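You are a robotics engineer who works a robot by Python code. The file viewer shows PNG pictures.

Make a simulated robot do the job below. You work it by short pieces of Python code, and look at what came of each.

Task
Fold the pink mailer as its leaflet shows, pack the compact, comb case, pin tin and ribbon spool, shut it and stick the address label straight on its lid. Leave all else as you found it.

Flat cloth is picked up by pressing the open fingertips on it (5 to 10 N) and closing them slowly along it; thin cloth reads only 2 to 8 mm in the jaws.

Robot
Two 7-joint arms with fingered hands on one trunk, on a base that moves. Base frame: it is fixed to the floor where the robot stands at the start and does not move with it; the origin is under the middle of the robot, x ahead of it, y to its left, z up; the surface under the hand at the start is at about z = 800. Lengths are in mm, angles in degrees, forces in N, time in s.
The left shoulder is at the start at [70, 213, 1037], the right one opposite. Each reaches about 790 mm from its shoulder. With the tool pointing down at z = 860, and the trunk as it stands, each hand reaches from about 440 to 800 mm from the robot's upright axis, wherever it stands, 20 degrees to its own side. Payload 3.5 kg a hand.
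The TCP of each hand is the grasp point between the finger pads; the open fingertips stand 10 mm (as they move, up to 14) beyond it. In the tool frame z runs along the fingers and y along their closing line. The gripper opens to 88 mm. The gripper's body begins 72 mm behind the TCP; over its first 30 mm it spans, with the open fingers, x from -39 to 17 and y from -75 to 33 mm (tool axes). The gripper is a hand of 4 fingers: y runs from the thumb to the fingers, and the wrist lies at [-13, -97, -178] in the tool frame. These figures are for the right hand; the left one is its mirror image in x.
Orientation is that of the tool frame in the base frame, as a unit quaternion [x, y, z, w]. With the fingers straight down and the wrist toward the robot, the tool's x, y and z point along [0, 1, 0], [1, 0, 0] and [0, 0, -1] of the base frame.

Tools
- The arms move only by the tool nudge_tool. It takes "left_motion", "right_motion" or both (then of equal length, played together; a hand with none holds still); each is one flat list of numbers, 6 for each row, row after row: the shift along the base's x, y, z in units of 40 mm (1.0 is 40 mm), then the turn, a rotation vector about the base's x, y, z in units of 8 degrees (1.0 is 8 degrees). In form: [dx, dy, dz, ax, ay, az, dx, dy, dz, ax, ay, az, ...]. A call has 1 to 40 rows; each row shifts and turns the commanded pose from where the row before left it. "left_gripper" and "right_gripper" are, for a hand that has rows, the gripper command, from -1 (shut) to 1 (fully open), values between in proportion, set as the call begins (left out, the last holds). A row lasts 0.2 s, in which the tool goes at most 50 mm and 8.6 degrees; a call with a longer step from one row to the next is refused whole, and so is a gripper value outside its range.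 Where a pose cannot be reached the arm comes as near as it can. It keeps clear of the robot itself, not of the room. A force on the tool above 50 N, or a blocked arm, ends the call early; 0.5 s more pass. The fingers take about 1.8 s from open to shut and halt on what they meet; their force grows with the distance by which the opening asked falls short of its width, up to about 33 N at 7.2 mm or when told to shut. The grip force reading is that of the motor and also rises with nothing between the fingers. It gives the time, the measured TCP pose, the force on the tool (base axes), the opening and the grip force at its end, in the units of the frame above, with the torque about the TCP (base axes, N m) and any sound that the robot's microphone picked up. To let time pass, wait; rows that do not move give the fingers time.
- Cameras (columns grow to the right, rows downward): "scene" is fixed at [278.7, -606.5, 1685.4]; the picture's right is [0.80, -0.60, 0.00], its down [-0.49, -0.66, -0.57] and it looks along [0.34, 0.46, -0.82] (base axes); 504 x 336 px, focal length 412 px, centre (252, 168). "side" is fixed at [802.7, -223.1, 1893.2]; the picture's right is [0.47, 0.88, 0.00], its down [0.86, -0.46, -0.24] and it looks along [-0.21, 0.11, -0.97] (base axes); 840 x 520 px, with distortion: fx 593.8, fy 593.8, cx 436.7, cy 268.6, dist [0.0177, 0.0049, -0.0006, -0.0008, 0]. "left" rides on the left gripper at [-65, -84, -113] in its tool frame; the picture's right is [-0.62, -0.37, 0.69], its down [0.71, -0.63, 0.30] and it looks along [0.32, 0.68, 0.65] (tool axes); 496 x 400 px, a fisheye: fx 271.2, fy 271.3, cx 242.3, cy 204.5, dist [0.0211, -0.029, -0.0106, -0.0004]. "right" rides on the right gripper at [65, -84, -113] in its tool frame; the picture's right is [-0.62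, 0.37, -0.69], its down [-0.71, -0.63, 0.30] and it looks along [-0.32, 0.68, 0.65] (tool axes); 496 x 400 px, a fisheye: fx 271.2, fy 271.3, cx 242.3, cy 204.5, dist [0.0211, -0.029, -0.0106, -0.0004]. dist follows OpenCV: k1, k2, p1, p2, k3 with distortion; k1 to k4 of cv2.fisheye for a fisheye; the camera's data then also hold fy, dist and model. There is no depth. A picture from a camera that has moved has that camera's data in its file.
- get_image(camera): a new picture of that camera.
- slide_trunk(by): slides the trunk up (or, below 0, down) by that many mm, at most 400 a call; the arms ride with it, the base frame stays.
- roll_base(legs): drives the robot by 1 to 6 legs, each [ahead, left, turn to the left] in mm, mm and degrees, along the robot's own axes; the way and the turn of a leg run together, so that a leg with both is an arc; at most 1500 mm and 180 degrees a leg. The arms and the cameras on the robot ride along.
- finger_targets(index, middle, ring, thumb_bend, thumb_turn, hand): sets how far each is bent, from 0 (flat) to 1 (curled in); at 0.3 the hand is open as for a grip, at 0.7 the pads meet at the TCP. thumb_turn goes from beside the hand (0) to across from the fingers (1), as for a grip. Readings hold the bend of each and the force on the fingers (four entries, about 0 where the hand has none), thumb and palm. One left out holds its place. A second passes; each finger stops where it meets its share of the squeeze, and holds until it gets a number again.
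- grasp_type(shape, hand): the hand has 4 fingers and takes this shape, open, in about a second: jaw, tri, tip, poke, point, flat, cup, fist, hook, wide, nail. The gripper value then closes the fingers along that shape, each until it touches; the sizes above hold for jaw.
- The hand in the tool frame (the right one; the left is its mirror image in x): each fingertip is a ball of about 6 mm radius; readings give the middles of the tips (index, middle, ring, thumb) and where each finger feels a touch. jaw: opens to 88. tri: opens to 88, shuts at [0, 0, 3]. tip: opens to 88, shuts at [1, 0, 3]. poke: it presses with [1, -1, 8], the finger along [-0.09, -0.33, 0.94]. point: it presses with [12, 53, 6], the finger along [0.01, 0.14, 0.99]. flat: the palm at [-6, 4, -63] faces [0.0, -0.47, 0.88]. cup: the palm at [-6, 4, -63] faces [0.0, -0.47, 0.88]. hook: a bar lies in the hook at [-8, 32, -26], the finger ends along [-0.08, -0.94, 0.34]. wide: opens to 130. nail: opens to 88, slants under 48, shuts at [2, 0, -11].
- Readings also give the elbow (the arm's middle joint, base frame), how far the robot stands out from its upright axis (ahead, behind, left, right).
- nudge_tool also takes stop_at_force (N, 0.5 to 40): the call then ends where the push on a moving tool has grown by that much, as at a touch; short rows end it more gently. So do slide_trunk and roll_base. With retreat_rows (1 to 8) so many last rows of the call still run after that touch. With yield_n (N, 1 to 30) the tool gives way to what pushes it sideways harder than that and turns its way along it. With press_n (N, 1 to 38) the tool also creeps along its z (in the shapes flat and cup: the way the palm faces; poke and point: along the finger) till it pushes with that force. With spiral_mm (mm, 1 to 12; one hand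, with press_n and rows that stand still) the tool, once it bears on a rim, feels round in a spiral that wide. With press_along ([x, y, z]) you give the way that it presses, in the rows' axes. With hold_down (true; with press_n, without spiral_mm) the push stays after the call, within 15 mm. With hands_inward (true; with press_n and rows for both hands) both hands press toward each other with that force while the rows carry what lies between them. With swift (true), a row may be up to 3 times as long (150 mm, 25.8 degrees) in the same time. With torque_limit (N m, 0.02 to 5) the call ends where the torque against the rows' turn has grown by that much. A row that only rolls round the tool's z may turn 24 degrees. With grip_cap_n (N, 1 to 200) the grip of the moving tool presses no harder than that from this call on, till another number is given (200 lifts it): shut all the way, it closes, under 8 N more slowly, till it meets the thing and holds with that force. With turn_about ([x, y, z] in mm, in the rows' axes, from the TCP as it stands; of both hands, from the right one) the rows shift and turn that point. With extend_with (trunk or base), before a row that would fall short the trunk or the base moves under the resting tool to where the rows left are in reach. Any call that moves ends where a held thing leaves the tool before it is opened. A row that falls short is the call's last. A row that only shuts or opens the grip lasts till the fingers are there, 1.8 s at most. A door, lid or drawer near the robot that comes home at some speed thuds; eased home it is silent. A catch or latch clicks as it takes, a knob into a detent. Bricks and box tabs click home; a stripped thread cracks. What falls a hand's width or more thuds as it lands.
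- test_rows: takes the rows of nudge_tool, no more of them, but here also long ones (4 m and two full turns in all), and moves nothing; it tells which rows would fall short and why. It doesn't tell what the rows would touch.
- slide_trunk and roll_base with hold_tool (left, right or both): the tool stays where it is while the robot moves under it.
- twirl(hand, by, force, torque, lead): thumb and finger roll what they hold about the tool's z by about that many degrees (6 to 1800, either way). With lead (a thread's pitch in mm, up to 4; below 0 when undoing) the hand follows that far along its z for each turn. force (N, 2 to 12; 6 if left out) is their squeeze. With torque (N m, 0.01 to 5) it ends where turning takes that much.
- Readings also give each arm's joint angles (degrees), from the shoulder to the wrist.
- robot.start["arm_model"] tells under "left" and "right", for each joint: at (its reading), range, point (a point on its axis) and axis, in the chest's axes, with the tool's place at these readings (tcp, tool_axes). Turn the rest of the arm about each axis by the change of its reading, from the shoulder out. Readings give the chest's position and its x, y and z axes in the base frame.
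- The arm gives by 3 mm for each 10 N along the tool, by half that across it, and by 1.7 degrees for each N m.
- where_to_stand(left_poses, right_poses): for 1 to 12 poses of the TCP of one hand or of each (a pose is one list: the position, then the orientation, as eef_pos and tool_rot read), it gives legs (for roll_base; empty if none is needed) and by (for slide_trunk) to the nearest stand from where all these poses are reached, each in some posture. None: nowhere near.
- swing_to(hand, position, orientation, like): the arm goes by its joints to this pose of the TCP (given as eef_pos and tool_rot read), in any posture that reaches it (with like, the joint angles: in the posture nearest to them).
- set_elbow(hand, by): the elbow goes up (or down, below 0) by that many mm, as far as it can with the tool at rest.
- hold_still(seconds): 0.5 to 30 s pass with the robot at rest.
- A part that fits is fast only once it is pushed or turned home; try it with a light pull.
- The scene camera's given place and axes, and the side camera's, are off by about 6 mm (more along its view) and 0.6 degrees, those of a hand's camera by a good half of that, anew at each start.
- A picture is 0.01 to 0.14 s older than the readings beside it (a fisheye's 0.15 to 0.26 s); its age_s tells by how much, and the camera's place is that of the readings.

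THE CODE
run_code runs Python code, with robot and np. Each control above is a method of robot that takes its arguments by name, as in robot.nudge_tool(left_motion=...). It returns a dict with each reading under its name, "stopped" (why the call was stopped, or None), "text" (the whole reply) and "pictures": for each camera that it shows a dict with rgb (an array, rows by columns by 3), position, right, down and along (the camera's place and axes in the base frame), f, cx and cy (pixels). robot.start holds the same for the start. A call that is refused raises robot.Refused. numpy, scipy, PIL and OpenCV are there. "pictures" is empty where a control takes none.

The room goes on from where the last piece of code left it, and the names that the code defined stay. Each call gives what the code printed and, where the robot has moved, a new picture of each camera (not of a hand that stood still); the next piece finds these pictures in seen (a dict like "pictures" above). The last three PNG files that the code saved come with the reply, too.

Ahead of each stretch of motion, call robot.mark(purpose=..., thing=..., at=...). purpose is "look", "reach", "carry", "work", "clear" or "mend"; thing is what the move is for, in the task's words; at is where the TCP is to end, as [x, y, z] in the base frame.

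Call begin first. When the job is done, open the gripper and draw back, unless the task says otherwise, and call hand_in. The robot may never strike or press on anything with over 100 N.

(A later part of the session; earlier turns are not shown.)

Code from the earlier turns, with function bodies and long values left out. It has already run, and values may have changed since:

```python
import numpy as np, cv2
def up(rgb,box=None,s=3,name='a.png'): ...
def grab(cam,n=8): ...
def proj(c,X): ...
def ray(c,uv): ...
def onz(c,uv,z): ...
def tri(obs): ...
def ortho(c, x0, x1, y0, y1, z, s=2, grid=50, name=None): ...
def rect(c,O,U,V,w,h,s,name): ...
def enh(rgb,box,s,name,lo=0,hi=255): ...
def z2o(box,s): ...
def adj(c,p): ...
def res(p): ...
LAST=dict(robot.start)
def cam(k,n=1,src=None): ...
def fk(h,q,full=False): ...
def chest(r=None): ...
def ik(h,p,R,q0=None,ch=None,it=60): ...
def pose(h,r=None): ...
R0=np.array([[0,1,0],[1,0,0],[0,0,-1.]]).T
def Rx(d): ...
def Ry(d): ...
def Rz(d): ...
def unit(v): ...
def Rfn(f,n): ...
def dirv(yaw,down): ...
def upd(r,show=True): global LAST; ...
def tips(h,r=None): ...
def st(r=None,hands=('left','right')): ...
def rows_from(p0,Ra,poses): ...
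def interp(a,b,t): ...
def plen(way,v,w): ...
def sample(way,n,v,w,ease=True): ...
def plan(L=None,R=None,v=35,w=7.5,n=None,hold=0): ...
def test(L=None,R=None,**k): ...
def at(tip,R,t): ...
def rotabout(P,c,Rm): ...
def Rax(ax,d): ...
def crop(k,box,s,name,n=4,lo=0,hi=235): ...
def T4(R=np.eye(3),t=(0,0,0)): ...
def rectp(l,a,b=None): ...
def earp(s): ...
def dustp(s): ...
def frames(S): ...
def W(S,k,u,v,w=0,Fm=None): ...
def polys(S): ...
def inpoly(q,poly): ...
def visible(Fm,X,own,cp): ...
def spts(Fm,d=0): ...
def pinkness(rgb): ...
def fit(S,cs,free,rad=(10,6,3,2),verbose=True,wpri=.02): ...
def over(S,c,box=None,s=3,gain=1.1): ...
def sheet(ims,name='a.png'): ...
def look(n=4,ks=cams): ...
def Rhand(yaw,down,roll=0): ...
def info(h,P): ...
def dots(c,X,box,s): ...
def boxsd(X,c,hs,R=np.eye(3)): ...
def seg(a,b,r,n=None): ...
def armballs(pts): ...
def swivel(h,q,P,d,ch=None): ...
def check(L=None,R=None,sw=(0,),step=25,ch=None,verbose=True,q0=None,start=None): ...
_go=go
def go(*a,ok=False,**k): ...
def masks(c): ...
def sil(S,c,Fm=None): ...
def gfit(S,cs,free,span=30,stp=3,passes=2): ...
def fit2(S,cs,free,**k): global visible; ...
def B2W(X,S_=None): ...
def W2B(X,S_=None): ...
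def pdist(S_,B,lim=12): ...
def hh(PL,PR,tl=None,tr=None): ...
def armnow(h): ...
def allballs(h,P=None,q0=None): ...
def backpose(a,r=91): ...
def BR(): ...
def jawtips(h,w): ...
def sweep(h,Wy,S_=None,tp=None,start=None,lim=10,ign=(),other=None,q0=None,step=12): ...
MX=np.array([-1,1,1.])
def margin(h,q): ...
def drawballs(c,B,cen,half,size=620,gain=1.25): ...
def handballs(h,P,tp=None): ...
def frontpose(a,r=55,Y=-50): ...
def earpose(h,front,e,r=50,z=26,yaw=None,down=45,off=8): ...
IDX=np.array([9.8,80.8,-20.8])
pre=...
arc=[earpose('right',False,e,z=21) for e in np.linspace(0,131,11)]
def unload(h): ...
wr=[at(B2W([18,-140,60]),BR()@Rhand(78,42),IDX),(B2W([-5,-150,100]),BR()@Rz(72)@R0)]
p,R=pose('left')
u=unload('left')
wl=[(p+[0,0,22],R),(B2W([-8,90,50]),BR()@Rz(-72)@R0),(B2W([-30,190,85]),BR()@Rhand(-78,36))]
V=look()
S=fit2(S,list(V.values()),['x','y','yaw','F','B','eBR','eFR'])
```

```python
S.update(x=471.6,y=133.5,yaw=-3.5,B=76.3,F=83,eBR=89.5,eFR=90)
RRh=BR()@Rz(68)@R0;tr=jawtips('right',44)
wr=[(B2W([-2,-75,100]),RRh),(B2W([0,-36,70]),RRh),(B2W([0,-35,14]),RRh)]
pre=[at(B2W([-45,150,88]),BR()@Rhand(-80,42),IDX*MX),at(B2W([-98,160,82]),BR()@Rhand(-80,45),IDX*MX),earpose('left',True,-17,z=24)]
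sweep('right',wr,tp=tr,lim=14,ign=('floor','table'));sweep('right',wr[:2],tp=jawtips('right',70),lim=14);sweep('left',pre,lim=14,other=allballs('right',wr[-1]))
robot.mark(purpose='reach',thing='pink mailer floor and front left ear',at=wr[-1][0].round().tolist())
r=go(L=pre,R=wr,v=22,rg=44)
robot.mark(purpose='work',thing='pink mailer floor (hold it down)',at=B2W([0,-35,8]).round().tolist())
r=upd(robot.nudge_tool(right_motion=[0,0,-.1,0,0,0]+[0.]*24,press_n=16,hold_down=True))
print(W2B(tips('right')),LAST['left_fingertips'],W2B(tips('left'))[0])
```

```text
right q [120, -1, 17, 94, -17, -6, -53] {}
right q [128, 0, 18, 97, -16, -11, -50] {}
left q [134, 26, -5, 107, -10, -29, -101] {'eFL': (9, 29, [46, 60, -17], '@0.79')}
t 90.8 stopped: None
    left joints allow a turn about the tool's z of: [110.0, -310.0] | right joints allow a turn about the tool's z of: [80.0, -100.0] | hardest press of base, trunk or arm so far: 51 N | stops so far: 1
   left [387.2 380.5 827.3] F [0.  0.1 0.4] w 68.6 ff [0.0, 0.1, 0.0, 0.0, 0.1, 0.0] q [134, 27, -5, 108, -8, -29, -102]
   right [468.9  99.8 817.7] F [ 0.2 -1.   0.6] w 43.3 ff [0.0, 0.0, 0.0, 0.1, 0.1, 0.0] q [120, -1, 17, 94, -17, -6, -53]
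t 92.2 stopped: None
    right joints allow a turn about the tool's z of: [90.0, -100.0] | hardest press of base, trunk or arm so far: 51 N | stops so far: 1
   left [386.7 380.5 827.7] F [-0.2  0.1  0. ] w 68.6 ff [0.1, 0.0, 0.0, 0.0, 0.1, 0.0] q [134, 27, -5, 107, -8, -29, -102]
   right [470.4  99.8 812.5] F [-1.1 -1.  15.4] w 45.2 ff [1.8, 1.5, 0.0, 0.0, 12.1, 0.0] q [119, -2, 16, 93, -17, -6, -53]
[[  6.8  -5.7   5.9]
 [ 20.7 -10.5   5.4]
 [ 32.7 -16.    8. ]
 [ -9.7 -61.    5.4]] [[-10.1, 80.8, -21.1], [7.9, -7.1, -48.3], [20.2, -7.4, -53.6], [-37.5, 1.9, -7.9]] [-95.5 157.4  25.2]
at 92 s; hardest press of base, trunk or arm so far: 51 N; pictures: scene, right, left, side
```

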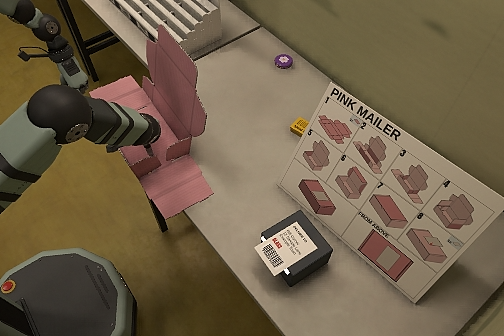

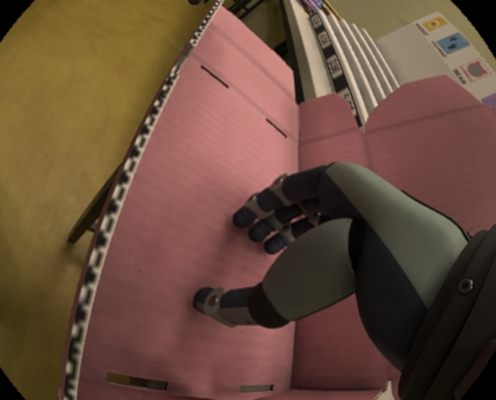

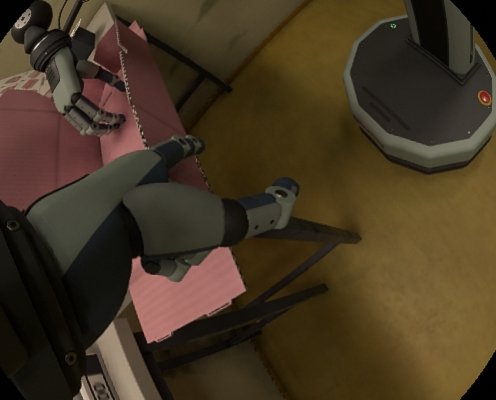

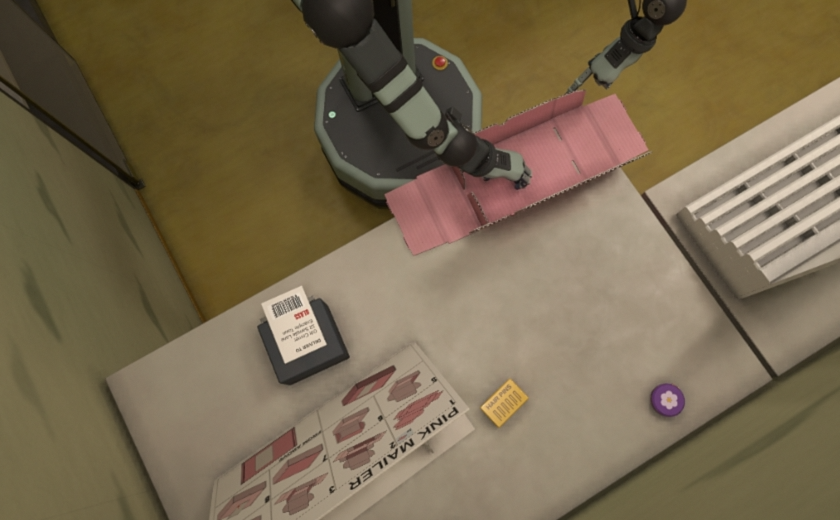

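```python
arc=[earpose('left',True,e,z=24) for e in np.linspace(-5,129,11)]
check(L=arc);print(hh(arc[-1],pose('right')))
robot.mark(purpose='work',thing='pink mailer front left ear',at=arc[-1][0].round().tolist())
r=go(L=arc,v=9,hold=3)
print(LAST['left_fingertips'],W2B(tips('left'))[0])
V=look()
S.update(eFL=133,F=83)
S=gfit(S,list(V.values()),['F','eFL'],span=12)
S=fit2(S,list(V.values()),['x','y','yaw','F','B','eFL'])
sheet([over(S,V['side'],s=600),over(S,V['right'],s=650),over(S,V['left'],s=650)],'a.png')
```

```text
left ik err [0.  0.  0.3] q [125, 19, 8, 94, -7, -32, -90] clear {('hand', 'table'): (20, 0.29)}
80
t 96.5 stopped: None
    left joints allow a turn about the tool's z of: [130.0, -200.0] | hardest press of base, trunk or arm so far: 51 N | stops so far: 1
   left [449.2 305.2 825.7] F [ 0.8 -0.1 -0.8] w 68.6 ff [0.8, 0.1, 0.0, 0.1, 0.1, 0.0] q [126, 18, 7, 95, -8, -31, -90]
   right [469.8 100.8 812.1] F [-0.9 -0.5 16.9] w 42.7 ff [1.2, 3.9, 0.1, 0.1, 11.7, 0.0] q [119, -2, 16, 93, -17, -5, -53]
[[-10.0, 80.8, -22.4], [7.9, -7.1, -48.3], [20.2, -7.4, -53.6], [-37.5, 1.9, -7.9]] [-28.4  85.7  24.5]
{'x': 470.5, 'y': 133.6, 'yaw': -3.3, 'F': 85.0, 'B': 75.8, 'eFL': 137.2} n [423, 381, 275, 250] med 0.52
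at 97 s; hardest press of base, trunk or arm so far: 51 N; pictures: scene, left, side, a.png
```

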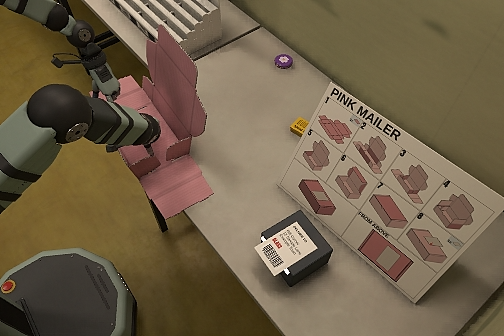

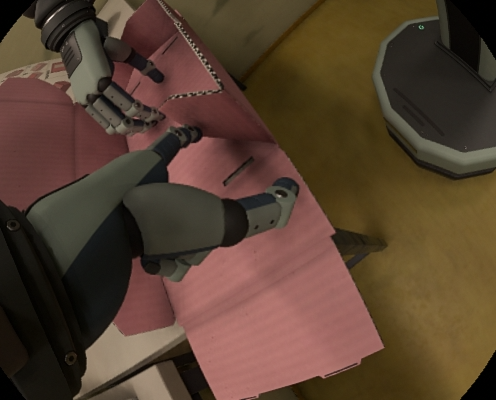

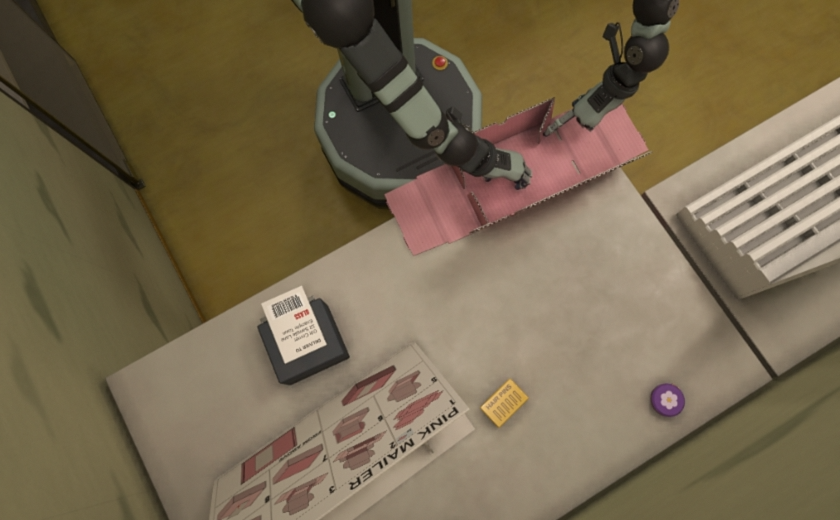

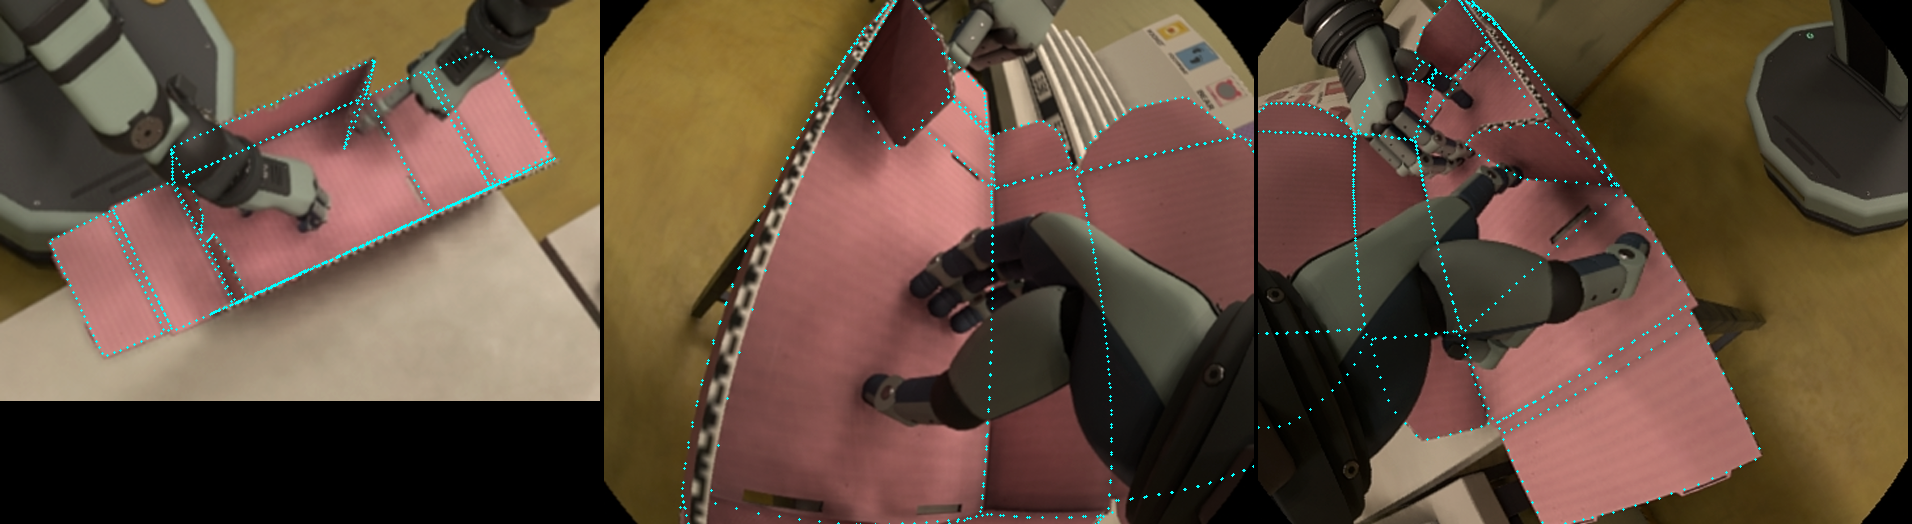

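```python
S.update(x=471,y=133.5,yaw=-3.4,eFL=90,F=84,B=76)
rel=[earpose('left',True,e,z=24) for e in(115,95,75)]
pre=[at(B2W([-5,160,27]),BR()@Rhand(-84,45),IDX*MX),at(B2W([45,198,25]),BR()@Rhand(-86,45),IDX*MX),at(B2W([96,198,22]),BR()@Rhand(-88,45),IDX*MX),earpose('left',False,-21,z=20,yaw=88)]
sweep('left',pre,start=rel[-1],lim=14)
arc=[earpose('left',False,e,z=20,yaw=88-8*np.clip(e/60,0,1)) for e in np.linspace(-8,128,11)]
check(L=rel+pre+arc,sw=(0,-12,12));print(hh(arc[-1],pose('right')))
robot.mark(purpose='clear',thing='pink mailer front left ear',at=rel[-1][0].round().tolist())
r=go(L=rel,v=14,show=False)
robot.mark(purpose='reach',thing='pink mailer back left ear',at=pre[-1][0].round().tolist())
r=go(L=pre,v=24)
print(W2B(tips('left'))[0])
robot.mark(purpose='work',thing='pink mailer back left ear',at=arc[-1][0].round().tolist())
r=go(L=arc,v=9,hold=3)
print(LAST['left_fingertips'],W2B(tips('left'))[0])
V=look()
S.update(eBL=133)
S=gfit(S,list(V.values()),['B','eBL','eFL'],span=12)
S=fit2(S,list(V.values()),['x','y','yaw','F','B','eFL','eBL'])
sheet([over(S,V['side'],s=600),over(S,V['right'],s=650),over(S,V['left'],s=650)],'a.png')
```

```text
left q [89, 14, 23, 17, 0, -78, -104] {'eBL': (4, 24, [66, -55, -13], '@1.00'), 'IK': (-13, '@0.83'), 'table': (18, 29, '@0.94')}
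left ik err [17.9  5.2  0.9] q [82, 13, -3, 4, -82, -62, -17] clear {('hand', 'table'): (18, 1.0)}
74
t 101.4 stopped: None
    left hand out of reach, approached as far as the arm can: row 8 (row 8: the arm is stretched; short by 14.0 mm and 0.0 degrees) | left joints allow a turn about the tool's z of: [0.0, 0.0] | hardest press of base, trunk or arm so far: 51 N | stops so far: 1
   left [580.3 409.5 825.2] F [-0.4  0.5  0.4] w 69.7 ff [0.1, 0.0, 0.0, 0.1, 0.0, 0.0] q [86, 16, 24, 9, 0, -84, -107]
   right [471.  102.5 812. ] F [ 0.4  0.4 15.8] w 43.5 ff [8.0, 3.4, 0.0, 0.0, 4.0, 0.1] q [119, -2, 16, 93, -18, -5, -53]
[ 86.2 197.5  22.5]
t 106.5 stopped: None
    left joints allow a turn about the tool's z of: [80.0, -170.0] | hardest press of base, trunk or arm so far: 51 N | stops so far: 1
   left [503.2 302.4 824.8] F [-0.9  1.  -0.2] w 74.2 ff [1.1, 0.0, 0.0, 0.0, 0.0, 0.0] q [116, 21, 21, 78, 7, -41, -97]
   right [470.7 102.3 812. ] F [ 1.5  1.6 15.3] w 44.7 ff [1.7, 3.7, 0.0, 0.0, 9.8, 0.1] q [119, -2, 16, 93, -17, -5, -53]
[[-7.2, 85.0, -24.9], [7.9, -7.1, -48.3], [20.2, -7.4, -53.6], [-37.5, 1.9, -7.9]] [30.  82.1 24.9]
{'x': 472.9, 'y': 133.3, 'yaw': -3.6, 'F': 81.4, 'B': 76.2, 'eFL': 93.6, 'eBL': 125.0} n [447, 388, 159, 225] med 0.59
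at 108 s; hardest press of base, trunk or arm so far: 51 N; pictures: scene, left, side, a.png
```

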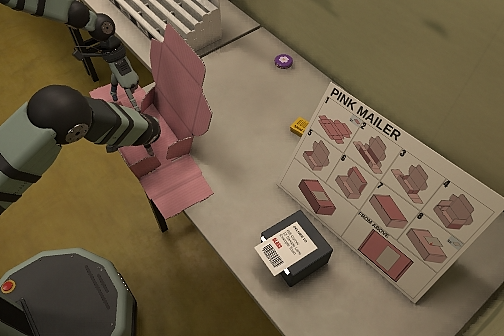

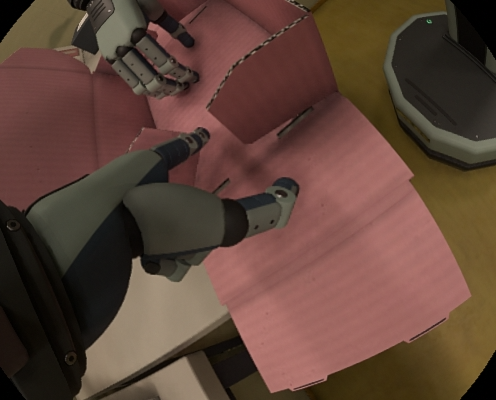

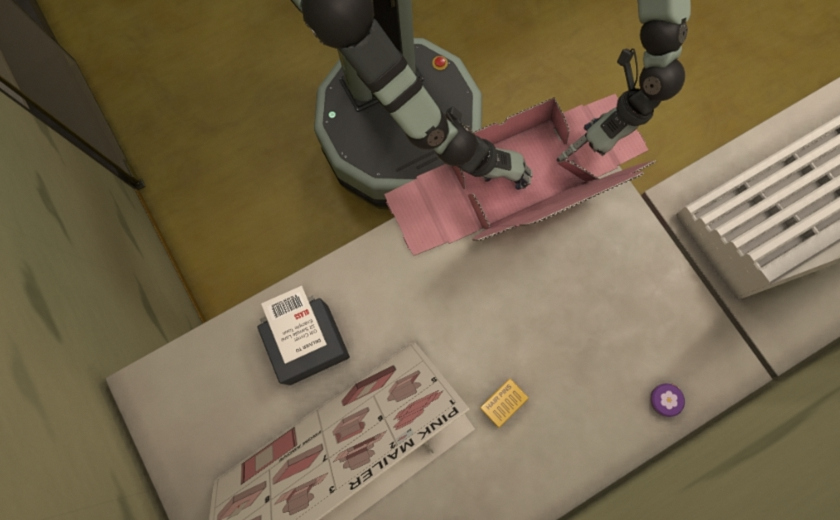

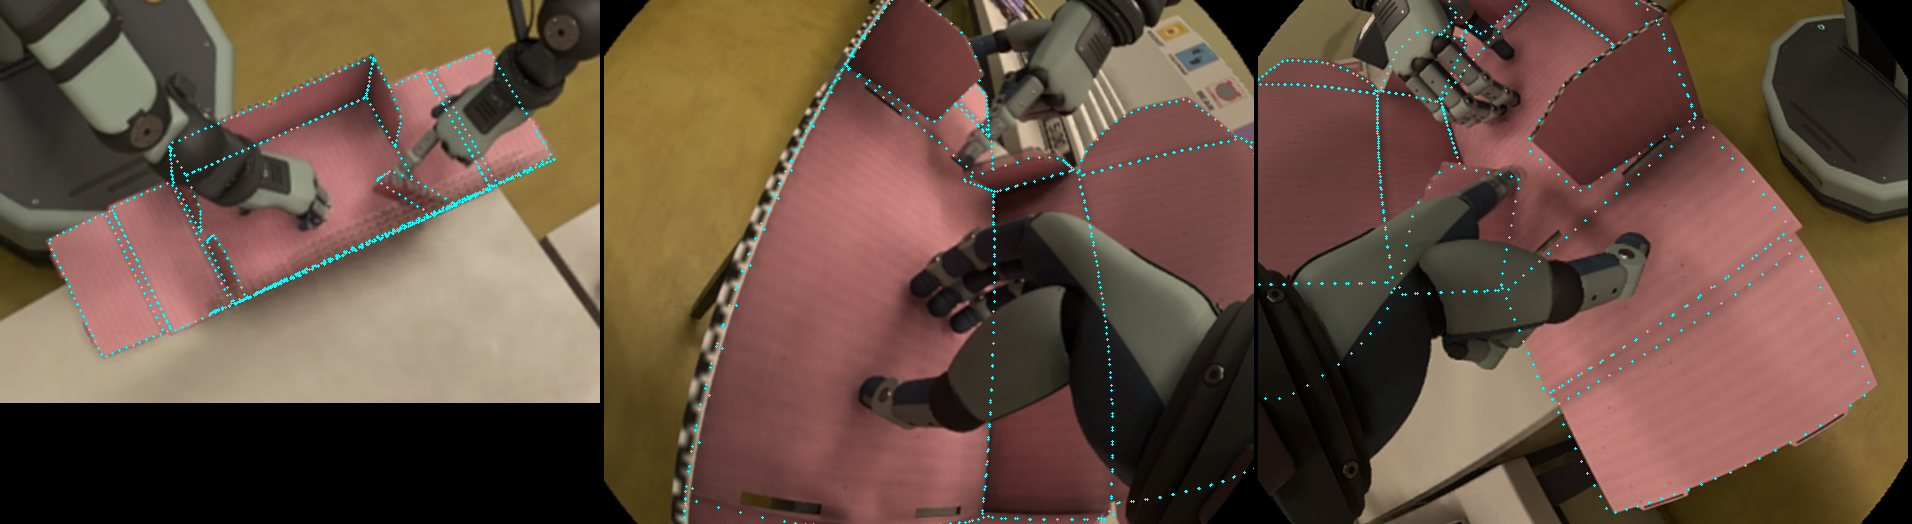

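```python
def go(*a,ok=False,**k):
    r=_go(*a,**k)
    if not ok and ((r.get('stopped') and 'stop_at_force' not in k) or 'leant' in r['text'] or 'out of reach' in r['text']): raise RuntimeError('stopped: '+str(r.get('stopped'))+' '+r['text'][:0])
    return r
V=look()
S.update(x=471.3,y=133.4,yaw=-3.5)
S=gfit(S,[V['side'],V['scene'],V['right']],['B','eBL'],span=14)
S=fit2(S,list(V.values()),['x','y','yaw','F','B','lid','eFL','eBL','eFR','eBR'])
sheet([over(S,V['side'],s=700),over(S,V['scene'],s=600),over(S,V['right'],s=650)],'a.png')
enh(V['left']['rgb'],(60,0,400,260),4,'b.png',0,200)
```

```text
{'x': 477.0, 'y': 135.1, 'yaw': -5.1, 'F': 80.4, 'B': 65.2, 'lid': -2.0, 'eFL': 94.2, 'eBL': 129.0, 'eFR': 88.6, 'eBR': 87.6} n [454, 395, 209, 265] med 0.51
at 110 s; hardest press of base, trunk or arm so far: 51 N; pictures: a.png, b.png
```

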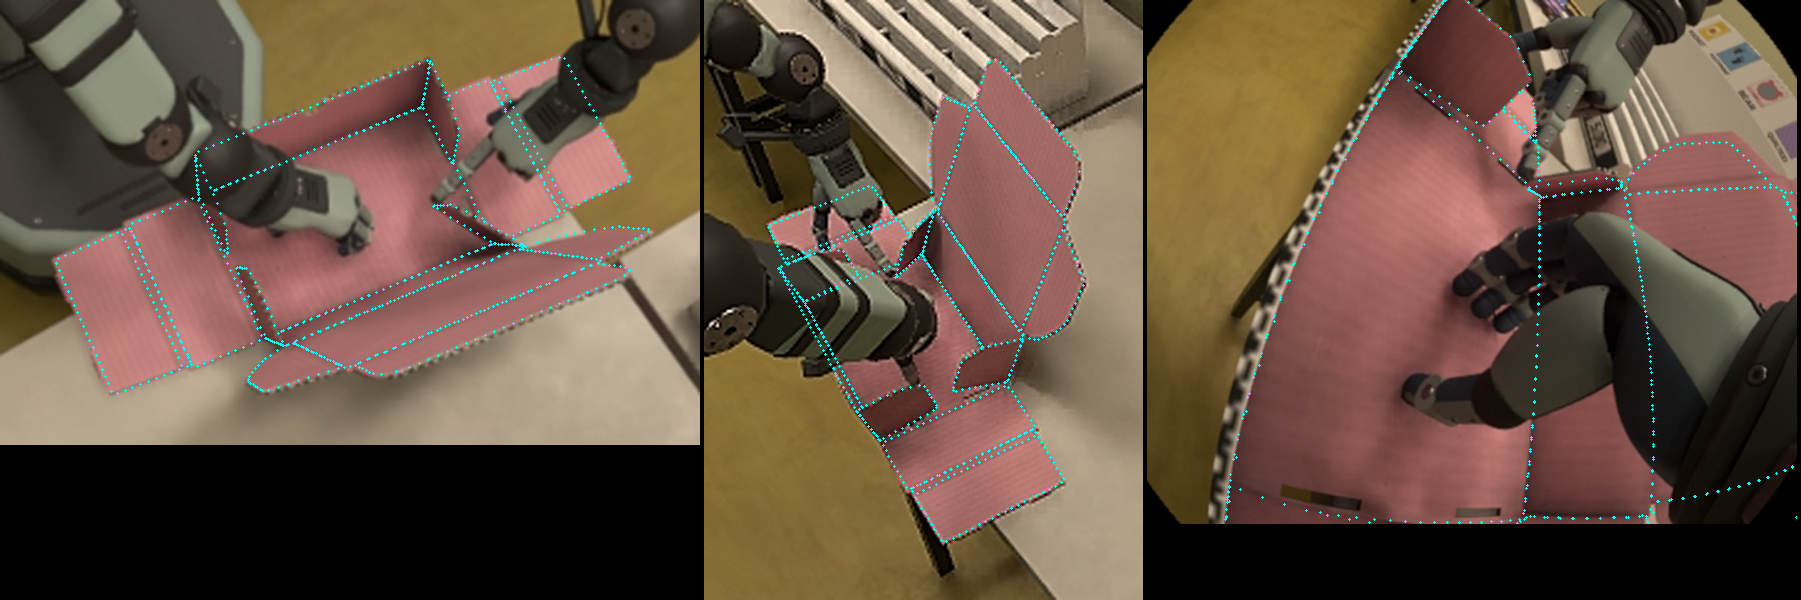

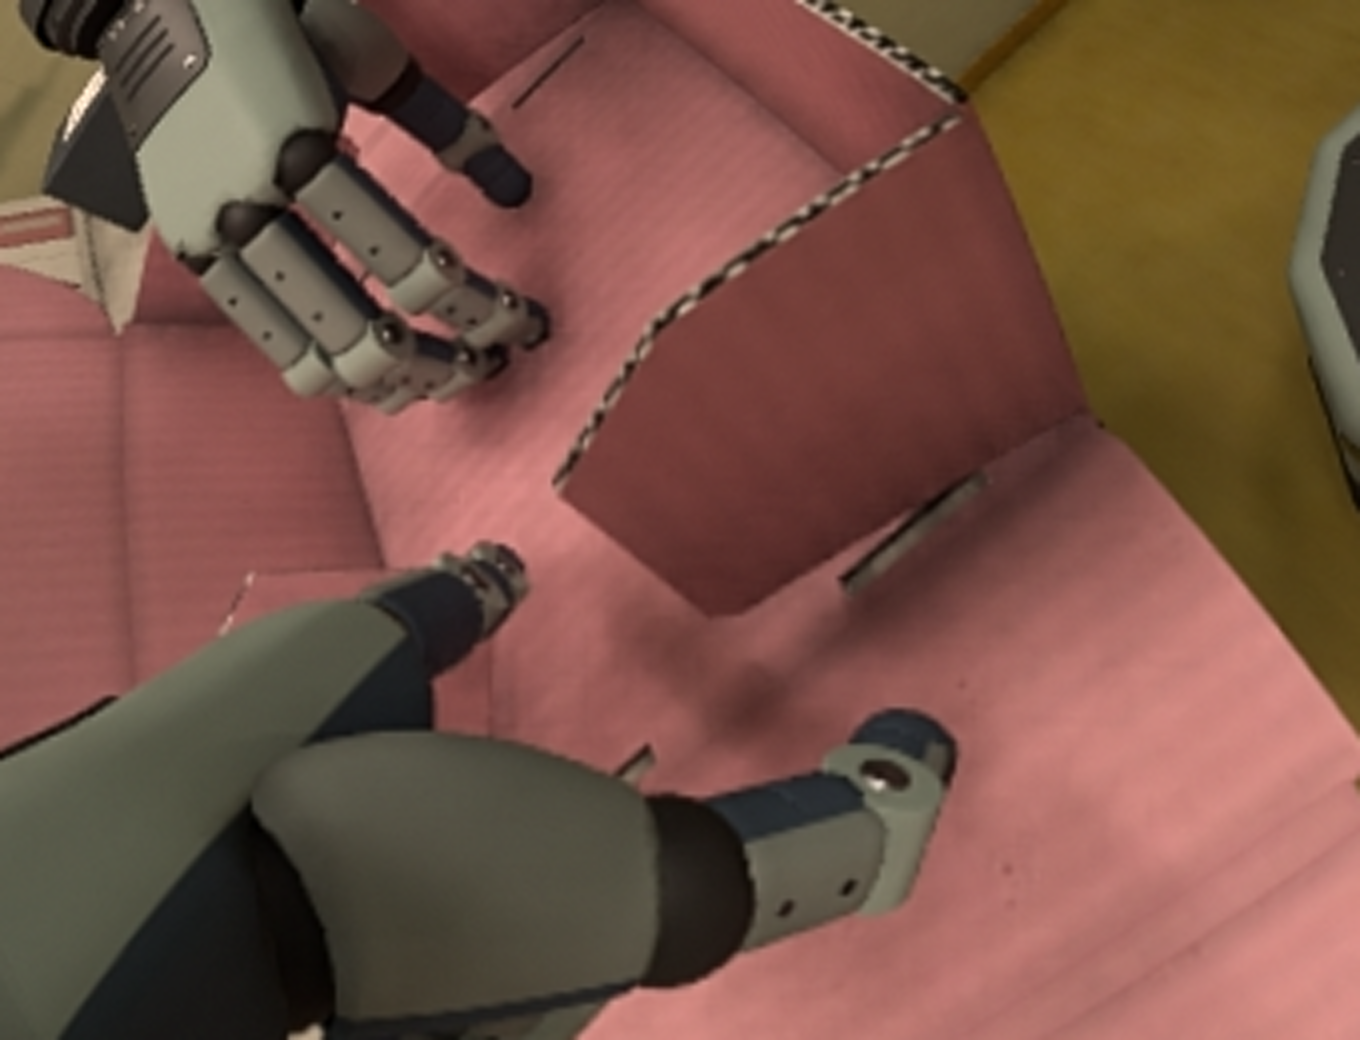

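```python
rel=[earpose('left',False,e,r=48,z=24,yaw=80) for e in(115,95,72)]+[at(B2W([10,165,34]),BR()@Rhand(-80,45),IDX*MX)]
robot.mark(purpose='clear',thing='pink mailer back left ear',at=rel[-1][0].round().tolist())
r=go(L=rel,v=13)
V=look()
S.update(eBL=85,B=73)
S=gfit(S,list(V.values()),['B','eBL'],span=14)
S=fit2(S,list(V.values()),['x','y','yaw','F','B','eFL','eBL','eFR','eBR'])
sheet([over(S,V['side'],s=600),over(S,V['right'],s=650),over(S,V['left'],s=650)],'a.png')
print(W2B(tips('right')))
```

```text
t 111.9 stopped: None
    left joints allow a turn about the tool's z of: [160.0, -190.0] | hardest press of base, trunk or arm so far: 51 N | stops so far: 1
   left [507.  382.8 836.7] F [-0.3  0.2  0.4] w 67.9 ff [0.0, 0.0, 0.1, 0.0, 0.0, 0.1] q [118, 27, 14, 73, 4, -49, -104]
   right [471.3 102.7 813. ] F [ 2.9  0.1 15. ] w 45.2 ff [5.5, 1.1, 0.1, 0.0, 9.0, 0.0] q [119, -2, 16, 93, -17, -5, -53]
{'x': 481.6, 'y': 133.4, 'yaw': -7.6, 'F': 81.5, 'B': 78.4, 'eFL': 93.5, 'eBL': 94.9, 'eFR': 87.2, 'eBR': 85.8} n [456, 403, 201, 153] med 0.57
[[ -2.4  -2.9   5. ]
 [ 10.5  -8.1   6.3]
 [ 24.3 -11.9   9. ]
 [-15.  -60.9   5.9]]
at 112 s; hardest press of base, trunk or arm so far: 51 N; pictures: scene, left, side, a.png
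```

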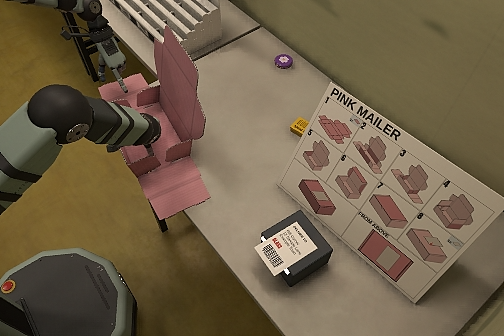

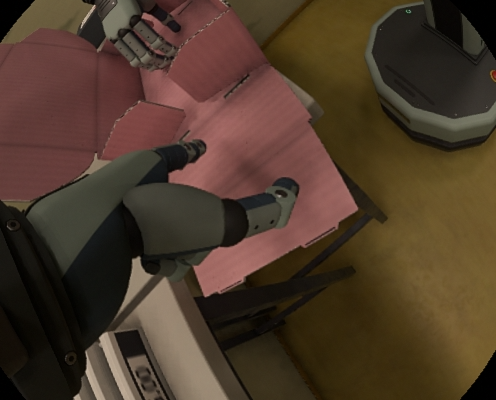

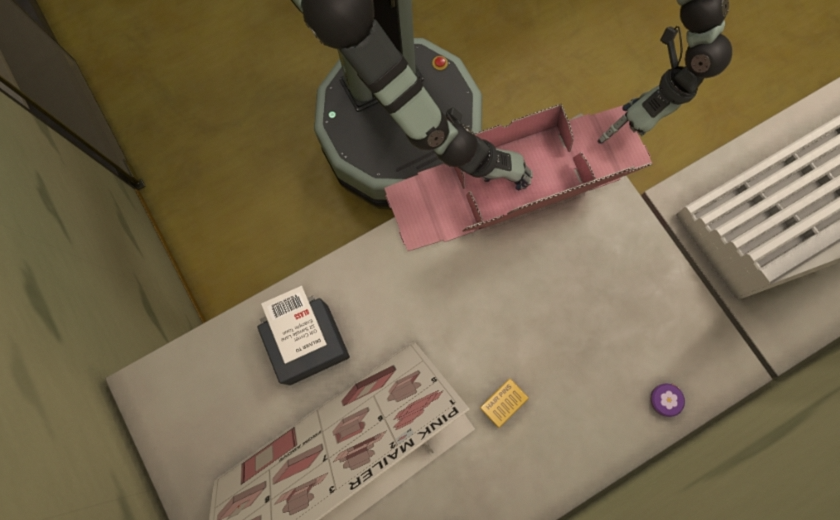

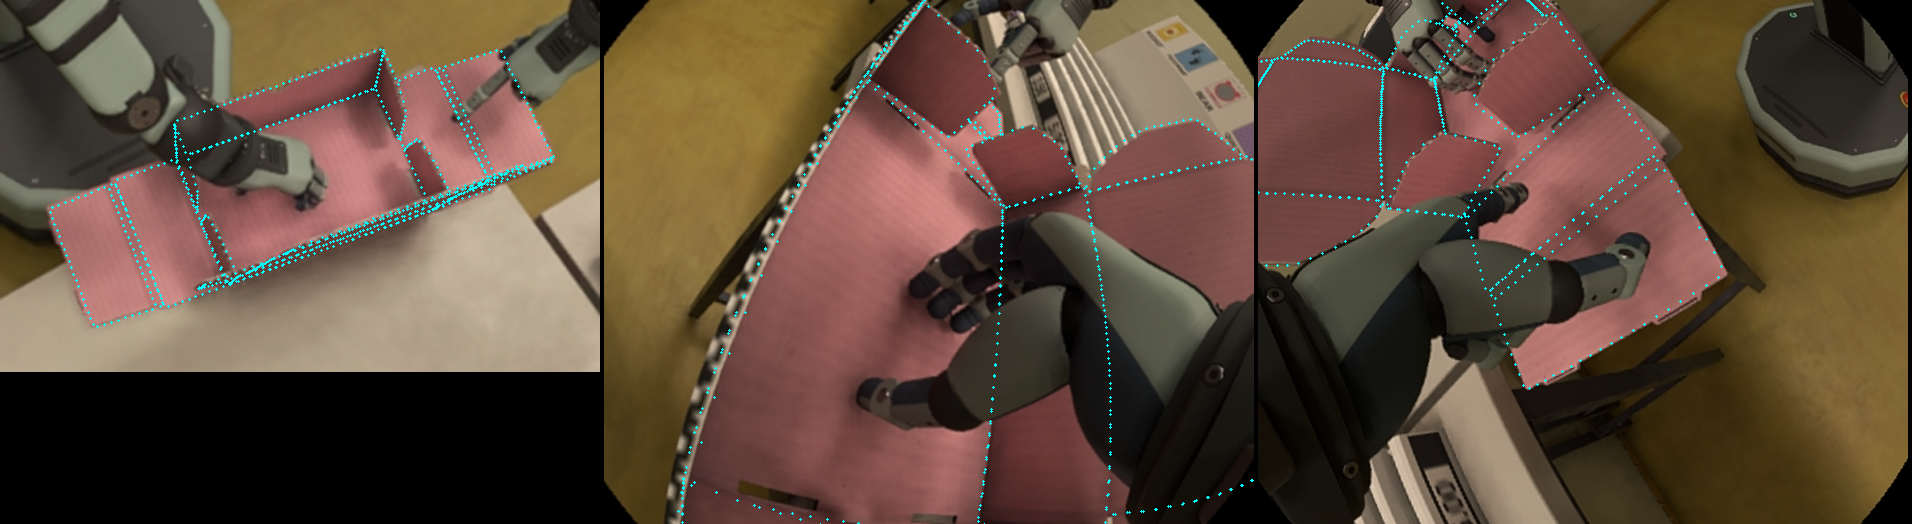

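```python
def sidepose(h,a,r=112,X=-30,yaw=50,down=0):
    sy=1 if h=='left' else -1
    return at(B2W([X,sy*(114+r*np.cos(np.radians(a))),r*np.sin(np.radians(a))]),BR()@Rhand(-sy*yaw,down),IDX*(MX if h=='left' else 1))
def rollpose(h,ph,r=44,X=-10,yaw=80,down=45,off=8):
    sy=1 if h=='left' else -1;p_=np.radians(ph)
    Y=112-r*np.sin(p_)+off*np.cos(p_);z=71+r*np.cos(p_)+off*np.sin(p_)
    return at(B2W([X,sy*Y,z]),BR()@Rhand(-sy*yaw,down),IDX*(MX if h=='left' else 1))
pre=[at(B2W([-15,225,45]),BR()@Rhand(-66,32),IDX*MX),at(B2W([-50,272,18]),BR()@Rhand(-52,14),IDX*MX),at(B2W([-55,270,-16]),BR()@Rhand(-48,2),IDX*MX),sidepose('left',-9,yaw=48)]
q=sweep('left',pre,lim=14)
def sp(a):
    t=np.clip(a/86,0,1);return sidepose('left',a,112+3*t,-30+20*t,48+28*t,0+32*t)
for a in(-4,10,30,50,70,86): print(a,pdist({**S,'oL':a+4},allballs('left',sp(a),q),10),hh(sp(a),pose('right')))
for ph in(20,45,70,90): print(ph,pdist({**S,'oL':90,'sL':ph/2,'iL':ph/2},allballs('left',rollpose('left',ph,down=32+ph*.25),q),10),hh(rollpose('left',ph,down=32+ph*.25),pose('right')))
arc=[sp(a) for a in np.linspace(-3,86,9)]
check(L=pre+arc+[rollpose('left',ph,down=32+ph*.25) for ph in(20,45,70,90)])
```

```text
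left q [71, 60, 48, 69, -38, -39, -96] {'iL': (8, 25, [66, 54, -17], '@0.95')}
-4 {'iL': (-2, 24, [63, 54, -8])} 215
10 {'iL': (2, 29, [36, 28, -10])} 210
30 {'iL': (1, 29, [36, 23, -9])} 196
50 {'iL': (1, 29, [37, 19, -9])} 177
70 {'iL': (1, 29, [37, 14, -9])} 151
86 {'iL': (1, 29, [38, 11, -9])} 126
20 {'iL': (-2, 29, [39, 11, -6])} 110
45 {'iL': (-2, 29, [39, 11, -6])} 91
70 {'iL': (-3, 29, [39, 11, -5])} 73
90 {'iL': (-3, 29, [39, 11, -5])} 63
left ik err [0.2 0.  0.3] q [128, 14, 21, 84, 16, -45, -96] clear {('hand', 'table'): (33, 0.04)}
at 112 s; hardest press of base, trunk or arm so far: 51 N; pictures: none, as the robot has not moved
```

```python
robot.mark(purpose='work',thing='pink mailer floor (hold it down)',at=pose('right')[0].round().tolist())
r=upd(robot.nudge_tool(right_motion=[0.]*18,press_n=22,hold_down=True),False)
robot.mark(purpose='reach',thing='pink mailer left side wall',at=pre[-1][0].round().tolist())
r=go(L=pre,v=24)
robot.mark(purpose='work',thing='pink mailer left side wall',at=arc[-1][0].round().tolist())
r=go(L=arc,v=11,hold=1)
print(LAST['left_fingertips'][0],W2B(tips('left'))[0])
V=look()
S.update(oL=86,eFL=92,eBL=93)
S=gfit(S,list(V.values()),['oL','iL'],span=12)
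S=fit2(S,list(V.values()),['x','y','yaw','F','B','oL','iL','eFL','eBL'])
sheet([over(S,V['side'],s=600),over(S,V['right'],s=650),over(S,V['left'],s=650)],'a.png')
```

```text
t 116.6 stopped: None
    left joints allow a turn about the tool's z of: [130.0, -220.0] | hardest press of base, trunk or arm so far: 51 N | stops so far: 1
   left [455.9 412.8 724.8] F [0.5 0.  0.1] w 70.3 ff [0.0, 0.0, 0.0, 0.0, 0.0, 0.1] q [72, 60, 46, 68, -40, -38, -94]
   right [471.2  99.9 812.1] F [-1.9 -2.  23.8] w 41.6 ff [4.9, 0.4, 0.1, 0.0, 17.5, 0.0] q [119, -2, 16, 92, -17, -6, -53]
t 121.5 stopped: None
    left joints allow a turn about the tool's z of: [150.0, -200.0] | hardest press of base, trunk or arm so far: 51 N | stops so far: 1
   left [491.2 336.5 900. ] F [-0.4  0.2 -0.5] w 67.4 ff [0.7, 0.1, 0.0, 0.1, 0.0, 0.1] q [125, 35, 22, 82, 4, -51, -100]
   right [471.3 100.1 812.1] F [-1.6 -1.9 22.4] w 41.8 ff [4.9, 0.3, 0.1, 0.0, 17.4, 0.0] q [118, -2, 16, 92, -17, -6, -53]
[-14.7, 81.2, -21.2] [-11.7 119.9 116.1]
{'x': 481.7, 'y': 132.2, 'yaw': -8.3, 'F': 81.3, 'B': 78.5, 'oL': 86.3, 'iL': 13.0, 'eFL': 94.8, 'eBL': 93.1} n [433, 429, 243, 240] med 0.48
at 123 s; hardest press of base, trunk or arm so far: 51 N; pictures: scene, right, left, side, a.png
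```

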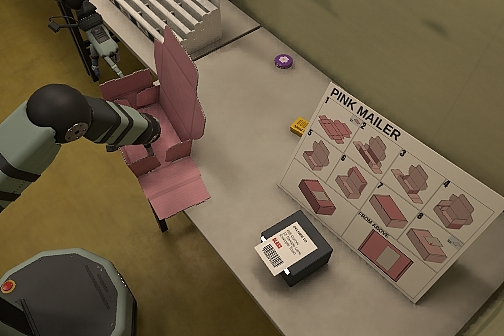

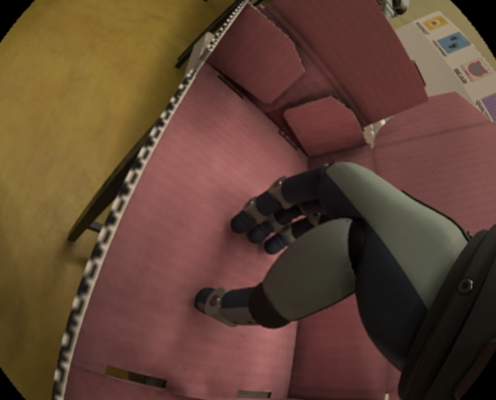

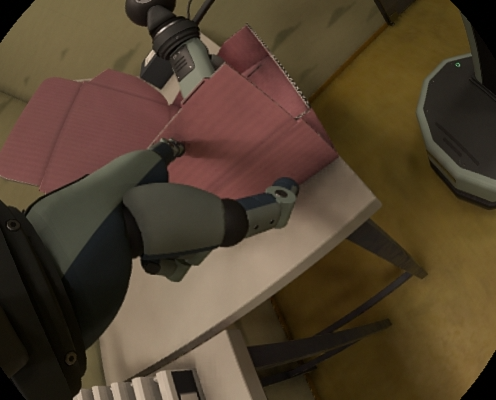

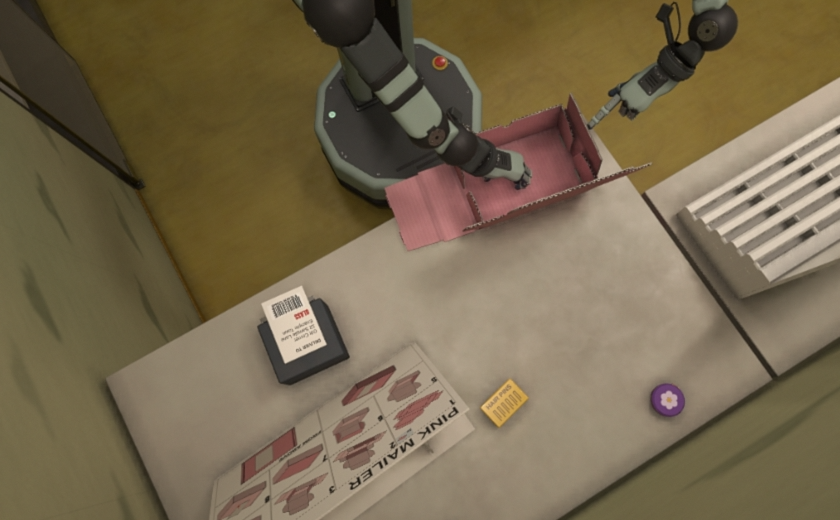

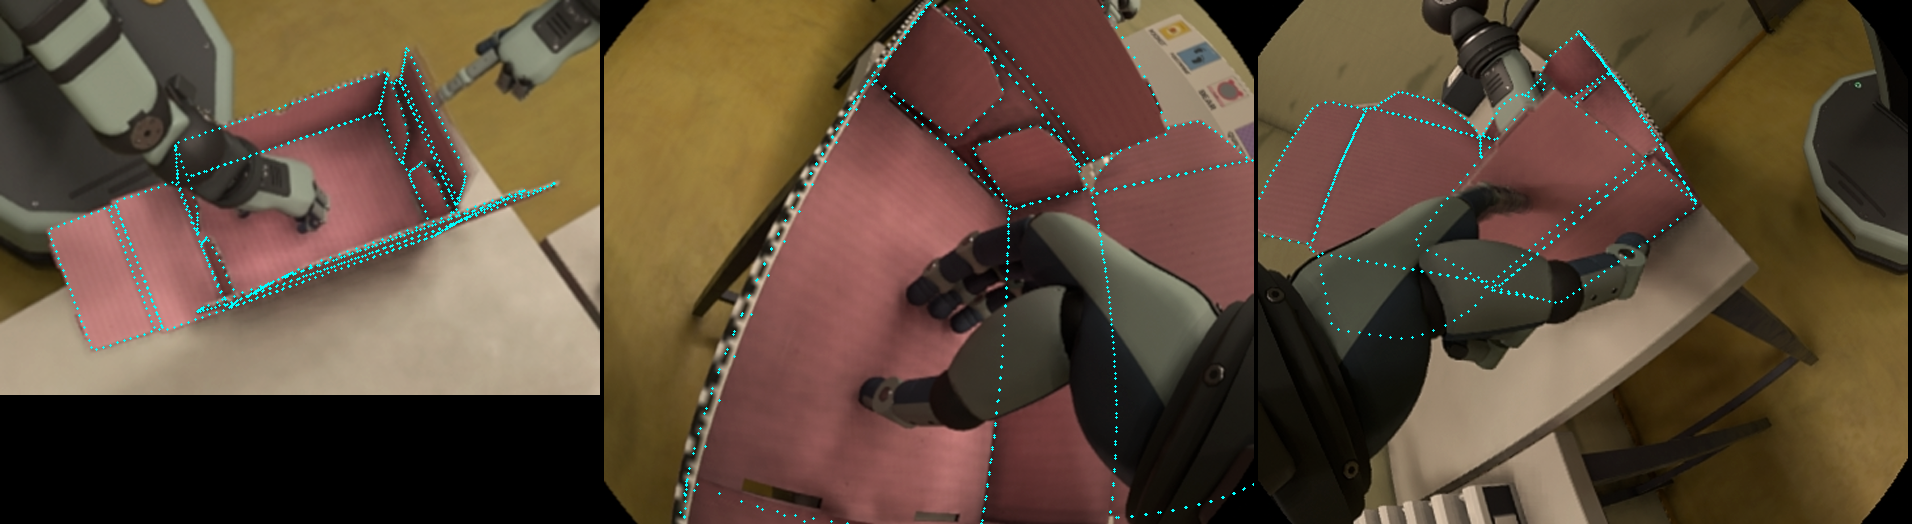

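```python
V=look(2)
S=fit2(S,list(V.values()),['x','y','yaw','F','B','oL','sL','iL','eFL','eBL'])
enh(V['right']['rgb'],(170,0,430,200),4,'a.png',0,170)
enh(V['left']['rgb'],(110,10,370,230),4,'b.png',0,170)
```

```text
{'x': 482.0, 'y': 132.2, 'yaw': -8.4, 'F': 81.1, 'B': 78.6, 'oL': 93.5, 'sL': -45.3, 'iL': 51.2, 'eFL': 95.2, 'eBL': 92.9} n [441, 431, 255, 245] med 0.46
at 123 s; hardest press of base, trunk or arm so far: 51 N; pictures: a.png, b.png
```

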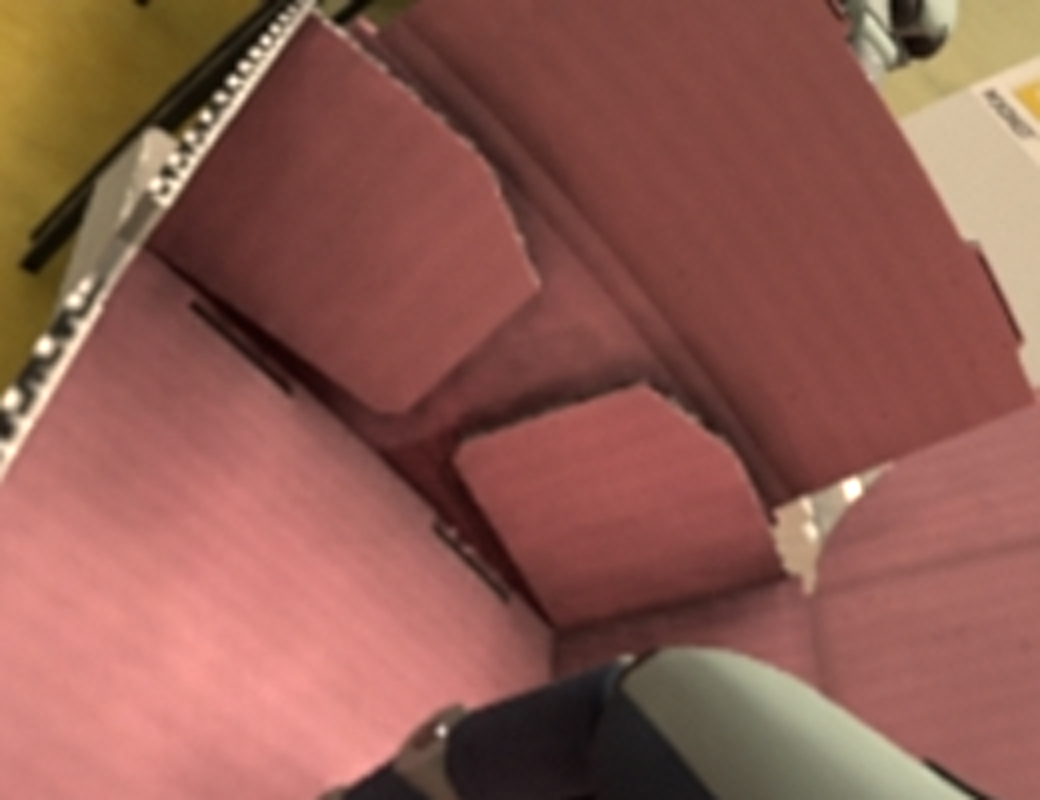

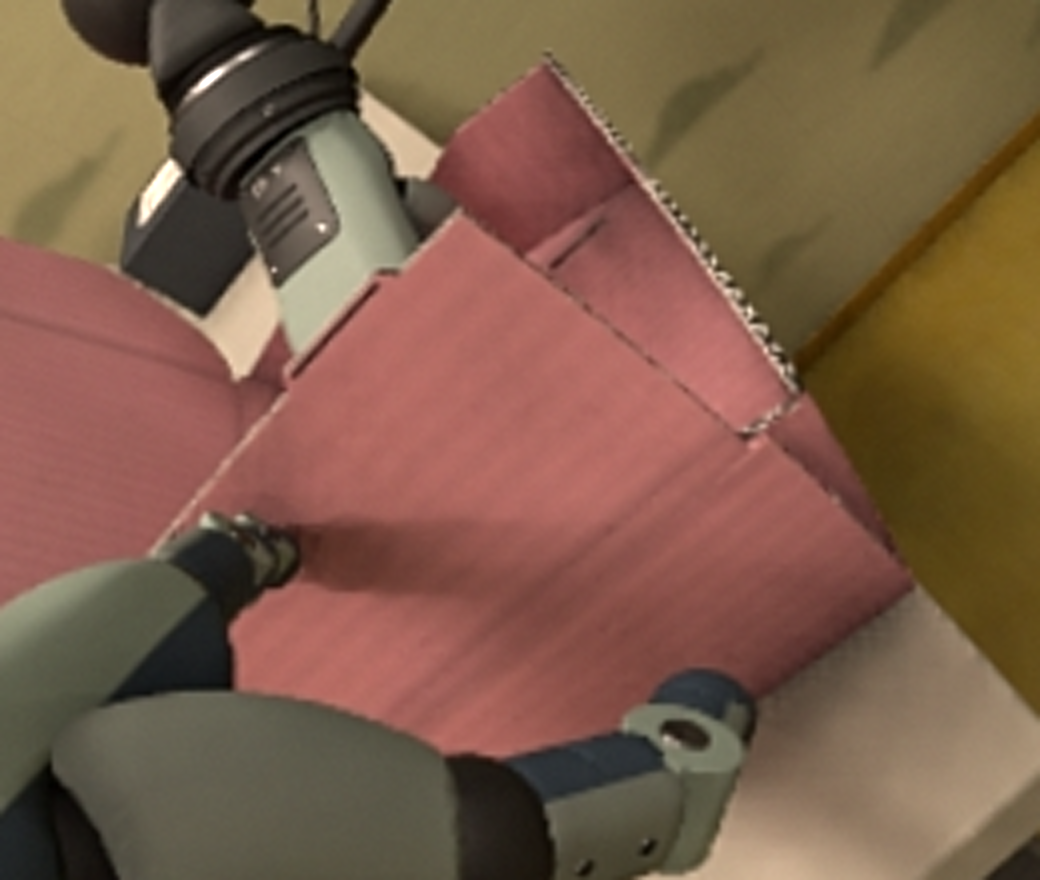

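```python
S.update(oL=90,sL=0,iL=0)
arc=[rollpose('left',ph,r=46,down=32+ph*.25) for ph in(12,28,44,60,76,92)]
robot.mark(purpose='work',thing='pink mailer left inner panel',at=arc[-1][0].round().tolist())
r=go(L=arc,v=8,hold=1)
print(LAST['left_fingertips'][0],W2B(tips('left'))[0])
V=look(2)
S.update(sL=45,iL=45)
S=gfit(S,list(V.values()),['iL','oL'],span=20)
S=fit2(S,list(V.values()),['x','y','yaw','F','B','oL','iL'])
sheet([over(S,V['side'],s=600),over(S,V['right'],s=650),over(S,V['left'],s=650)],'a.png')
enh(V['left']['rgb'],(110,10,400,260),4,'b.png',0,190)
```

```text
t 125.2 stopped: None
    left joints allow a turn about the tool's z of: [160.0, -150.0] | hardest press of base, trunk or arm so far: 51 N | stops so far: 1
   left [488.1 280.1 895.7] F [0.3 0.5 1.7] w 75.0 ff [2.1, 0.0, 0.0, 0.1, 0.1, 0.0] q [128, 13, 20, 84, 13, -45, -95]
   right [471.3  99.9 812.1] F [-0.8 -1.1 23. ] w 41.8 ff [4.5, 0.5, 0.0, 0.0, 18.0, 0.1] q [118, -2, 16, 92, -17, -6, -53]
[-15.9, 86.6, -30.0] [-15.3  54.4  85.3]
{'x': 481.8, 'y': 131.7, 'yaw': -8.5, 'F': 81.3, 'B': 79.5, 'oL': 89.4, 'iL': 47.4} n [431, 373, 213, 243] med 0.58
at 126 s; hardest press of base, trunk or arm so far: 51 N; pictures: scene, left, side, a.png, b.png
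```

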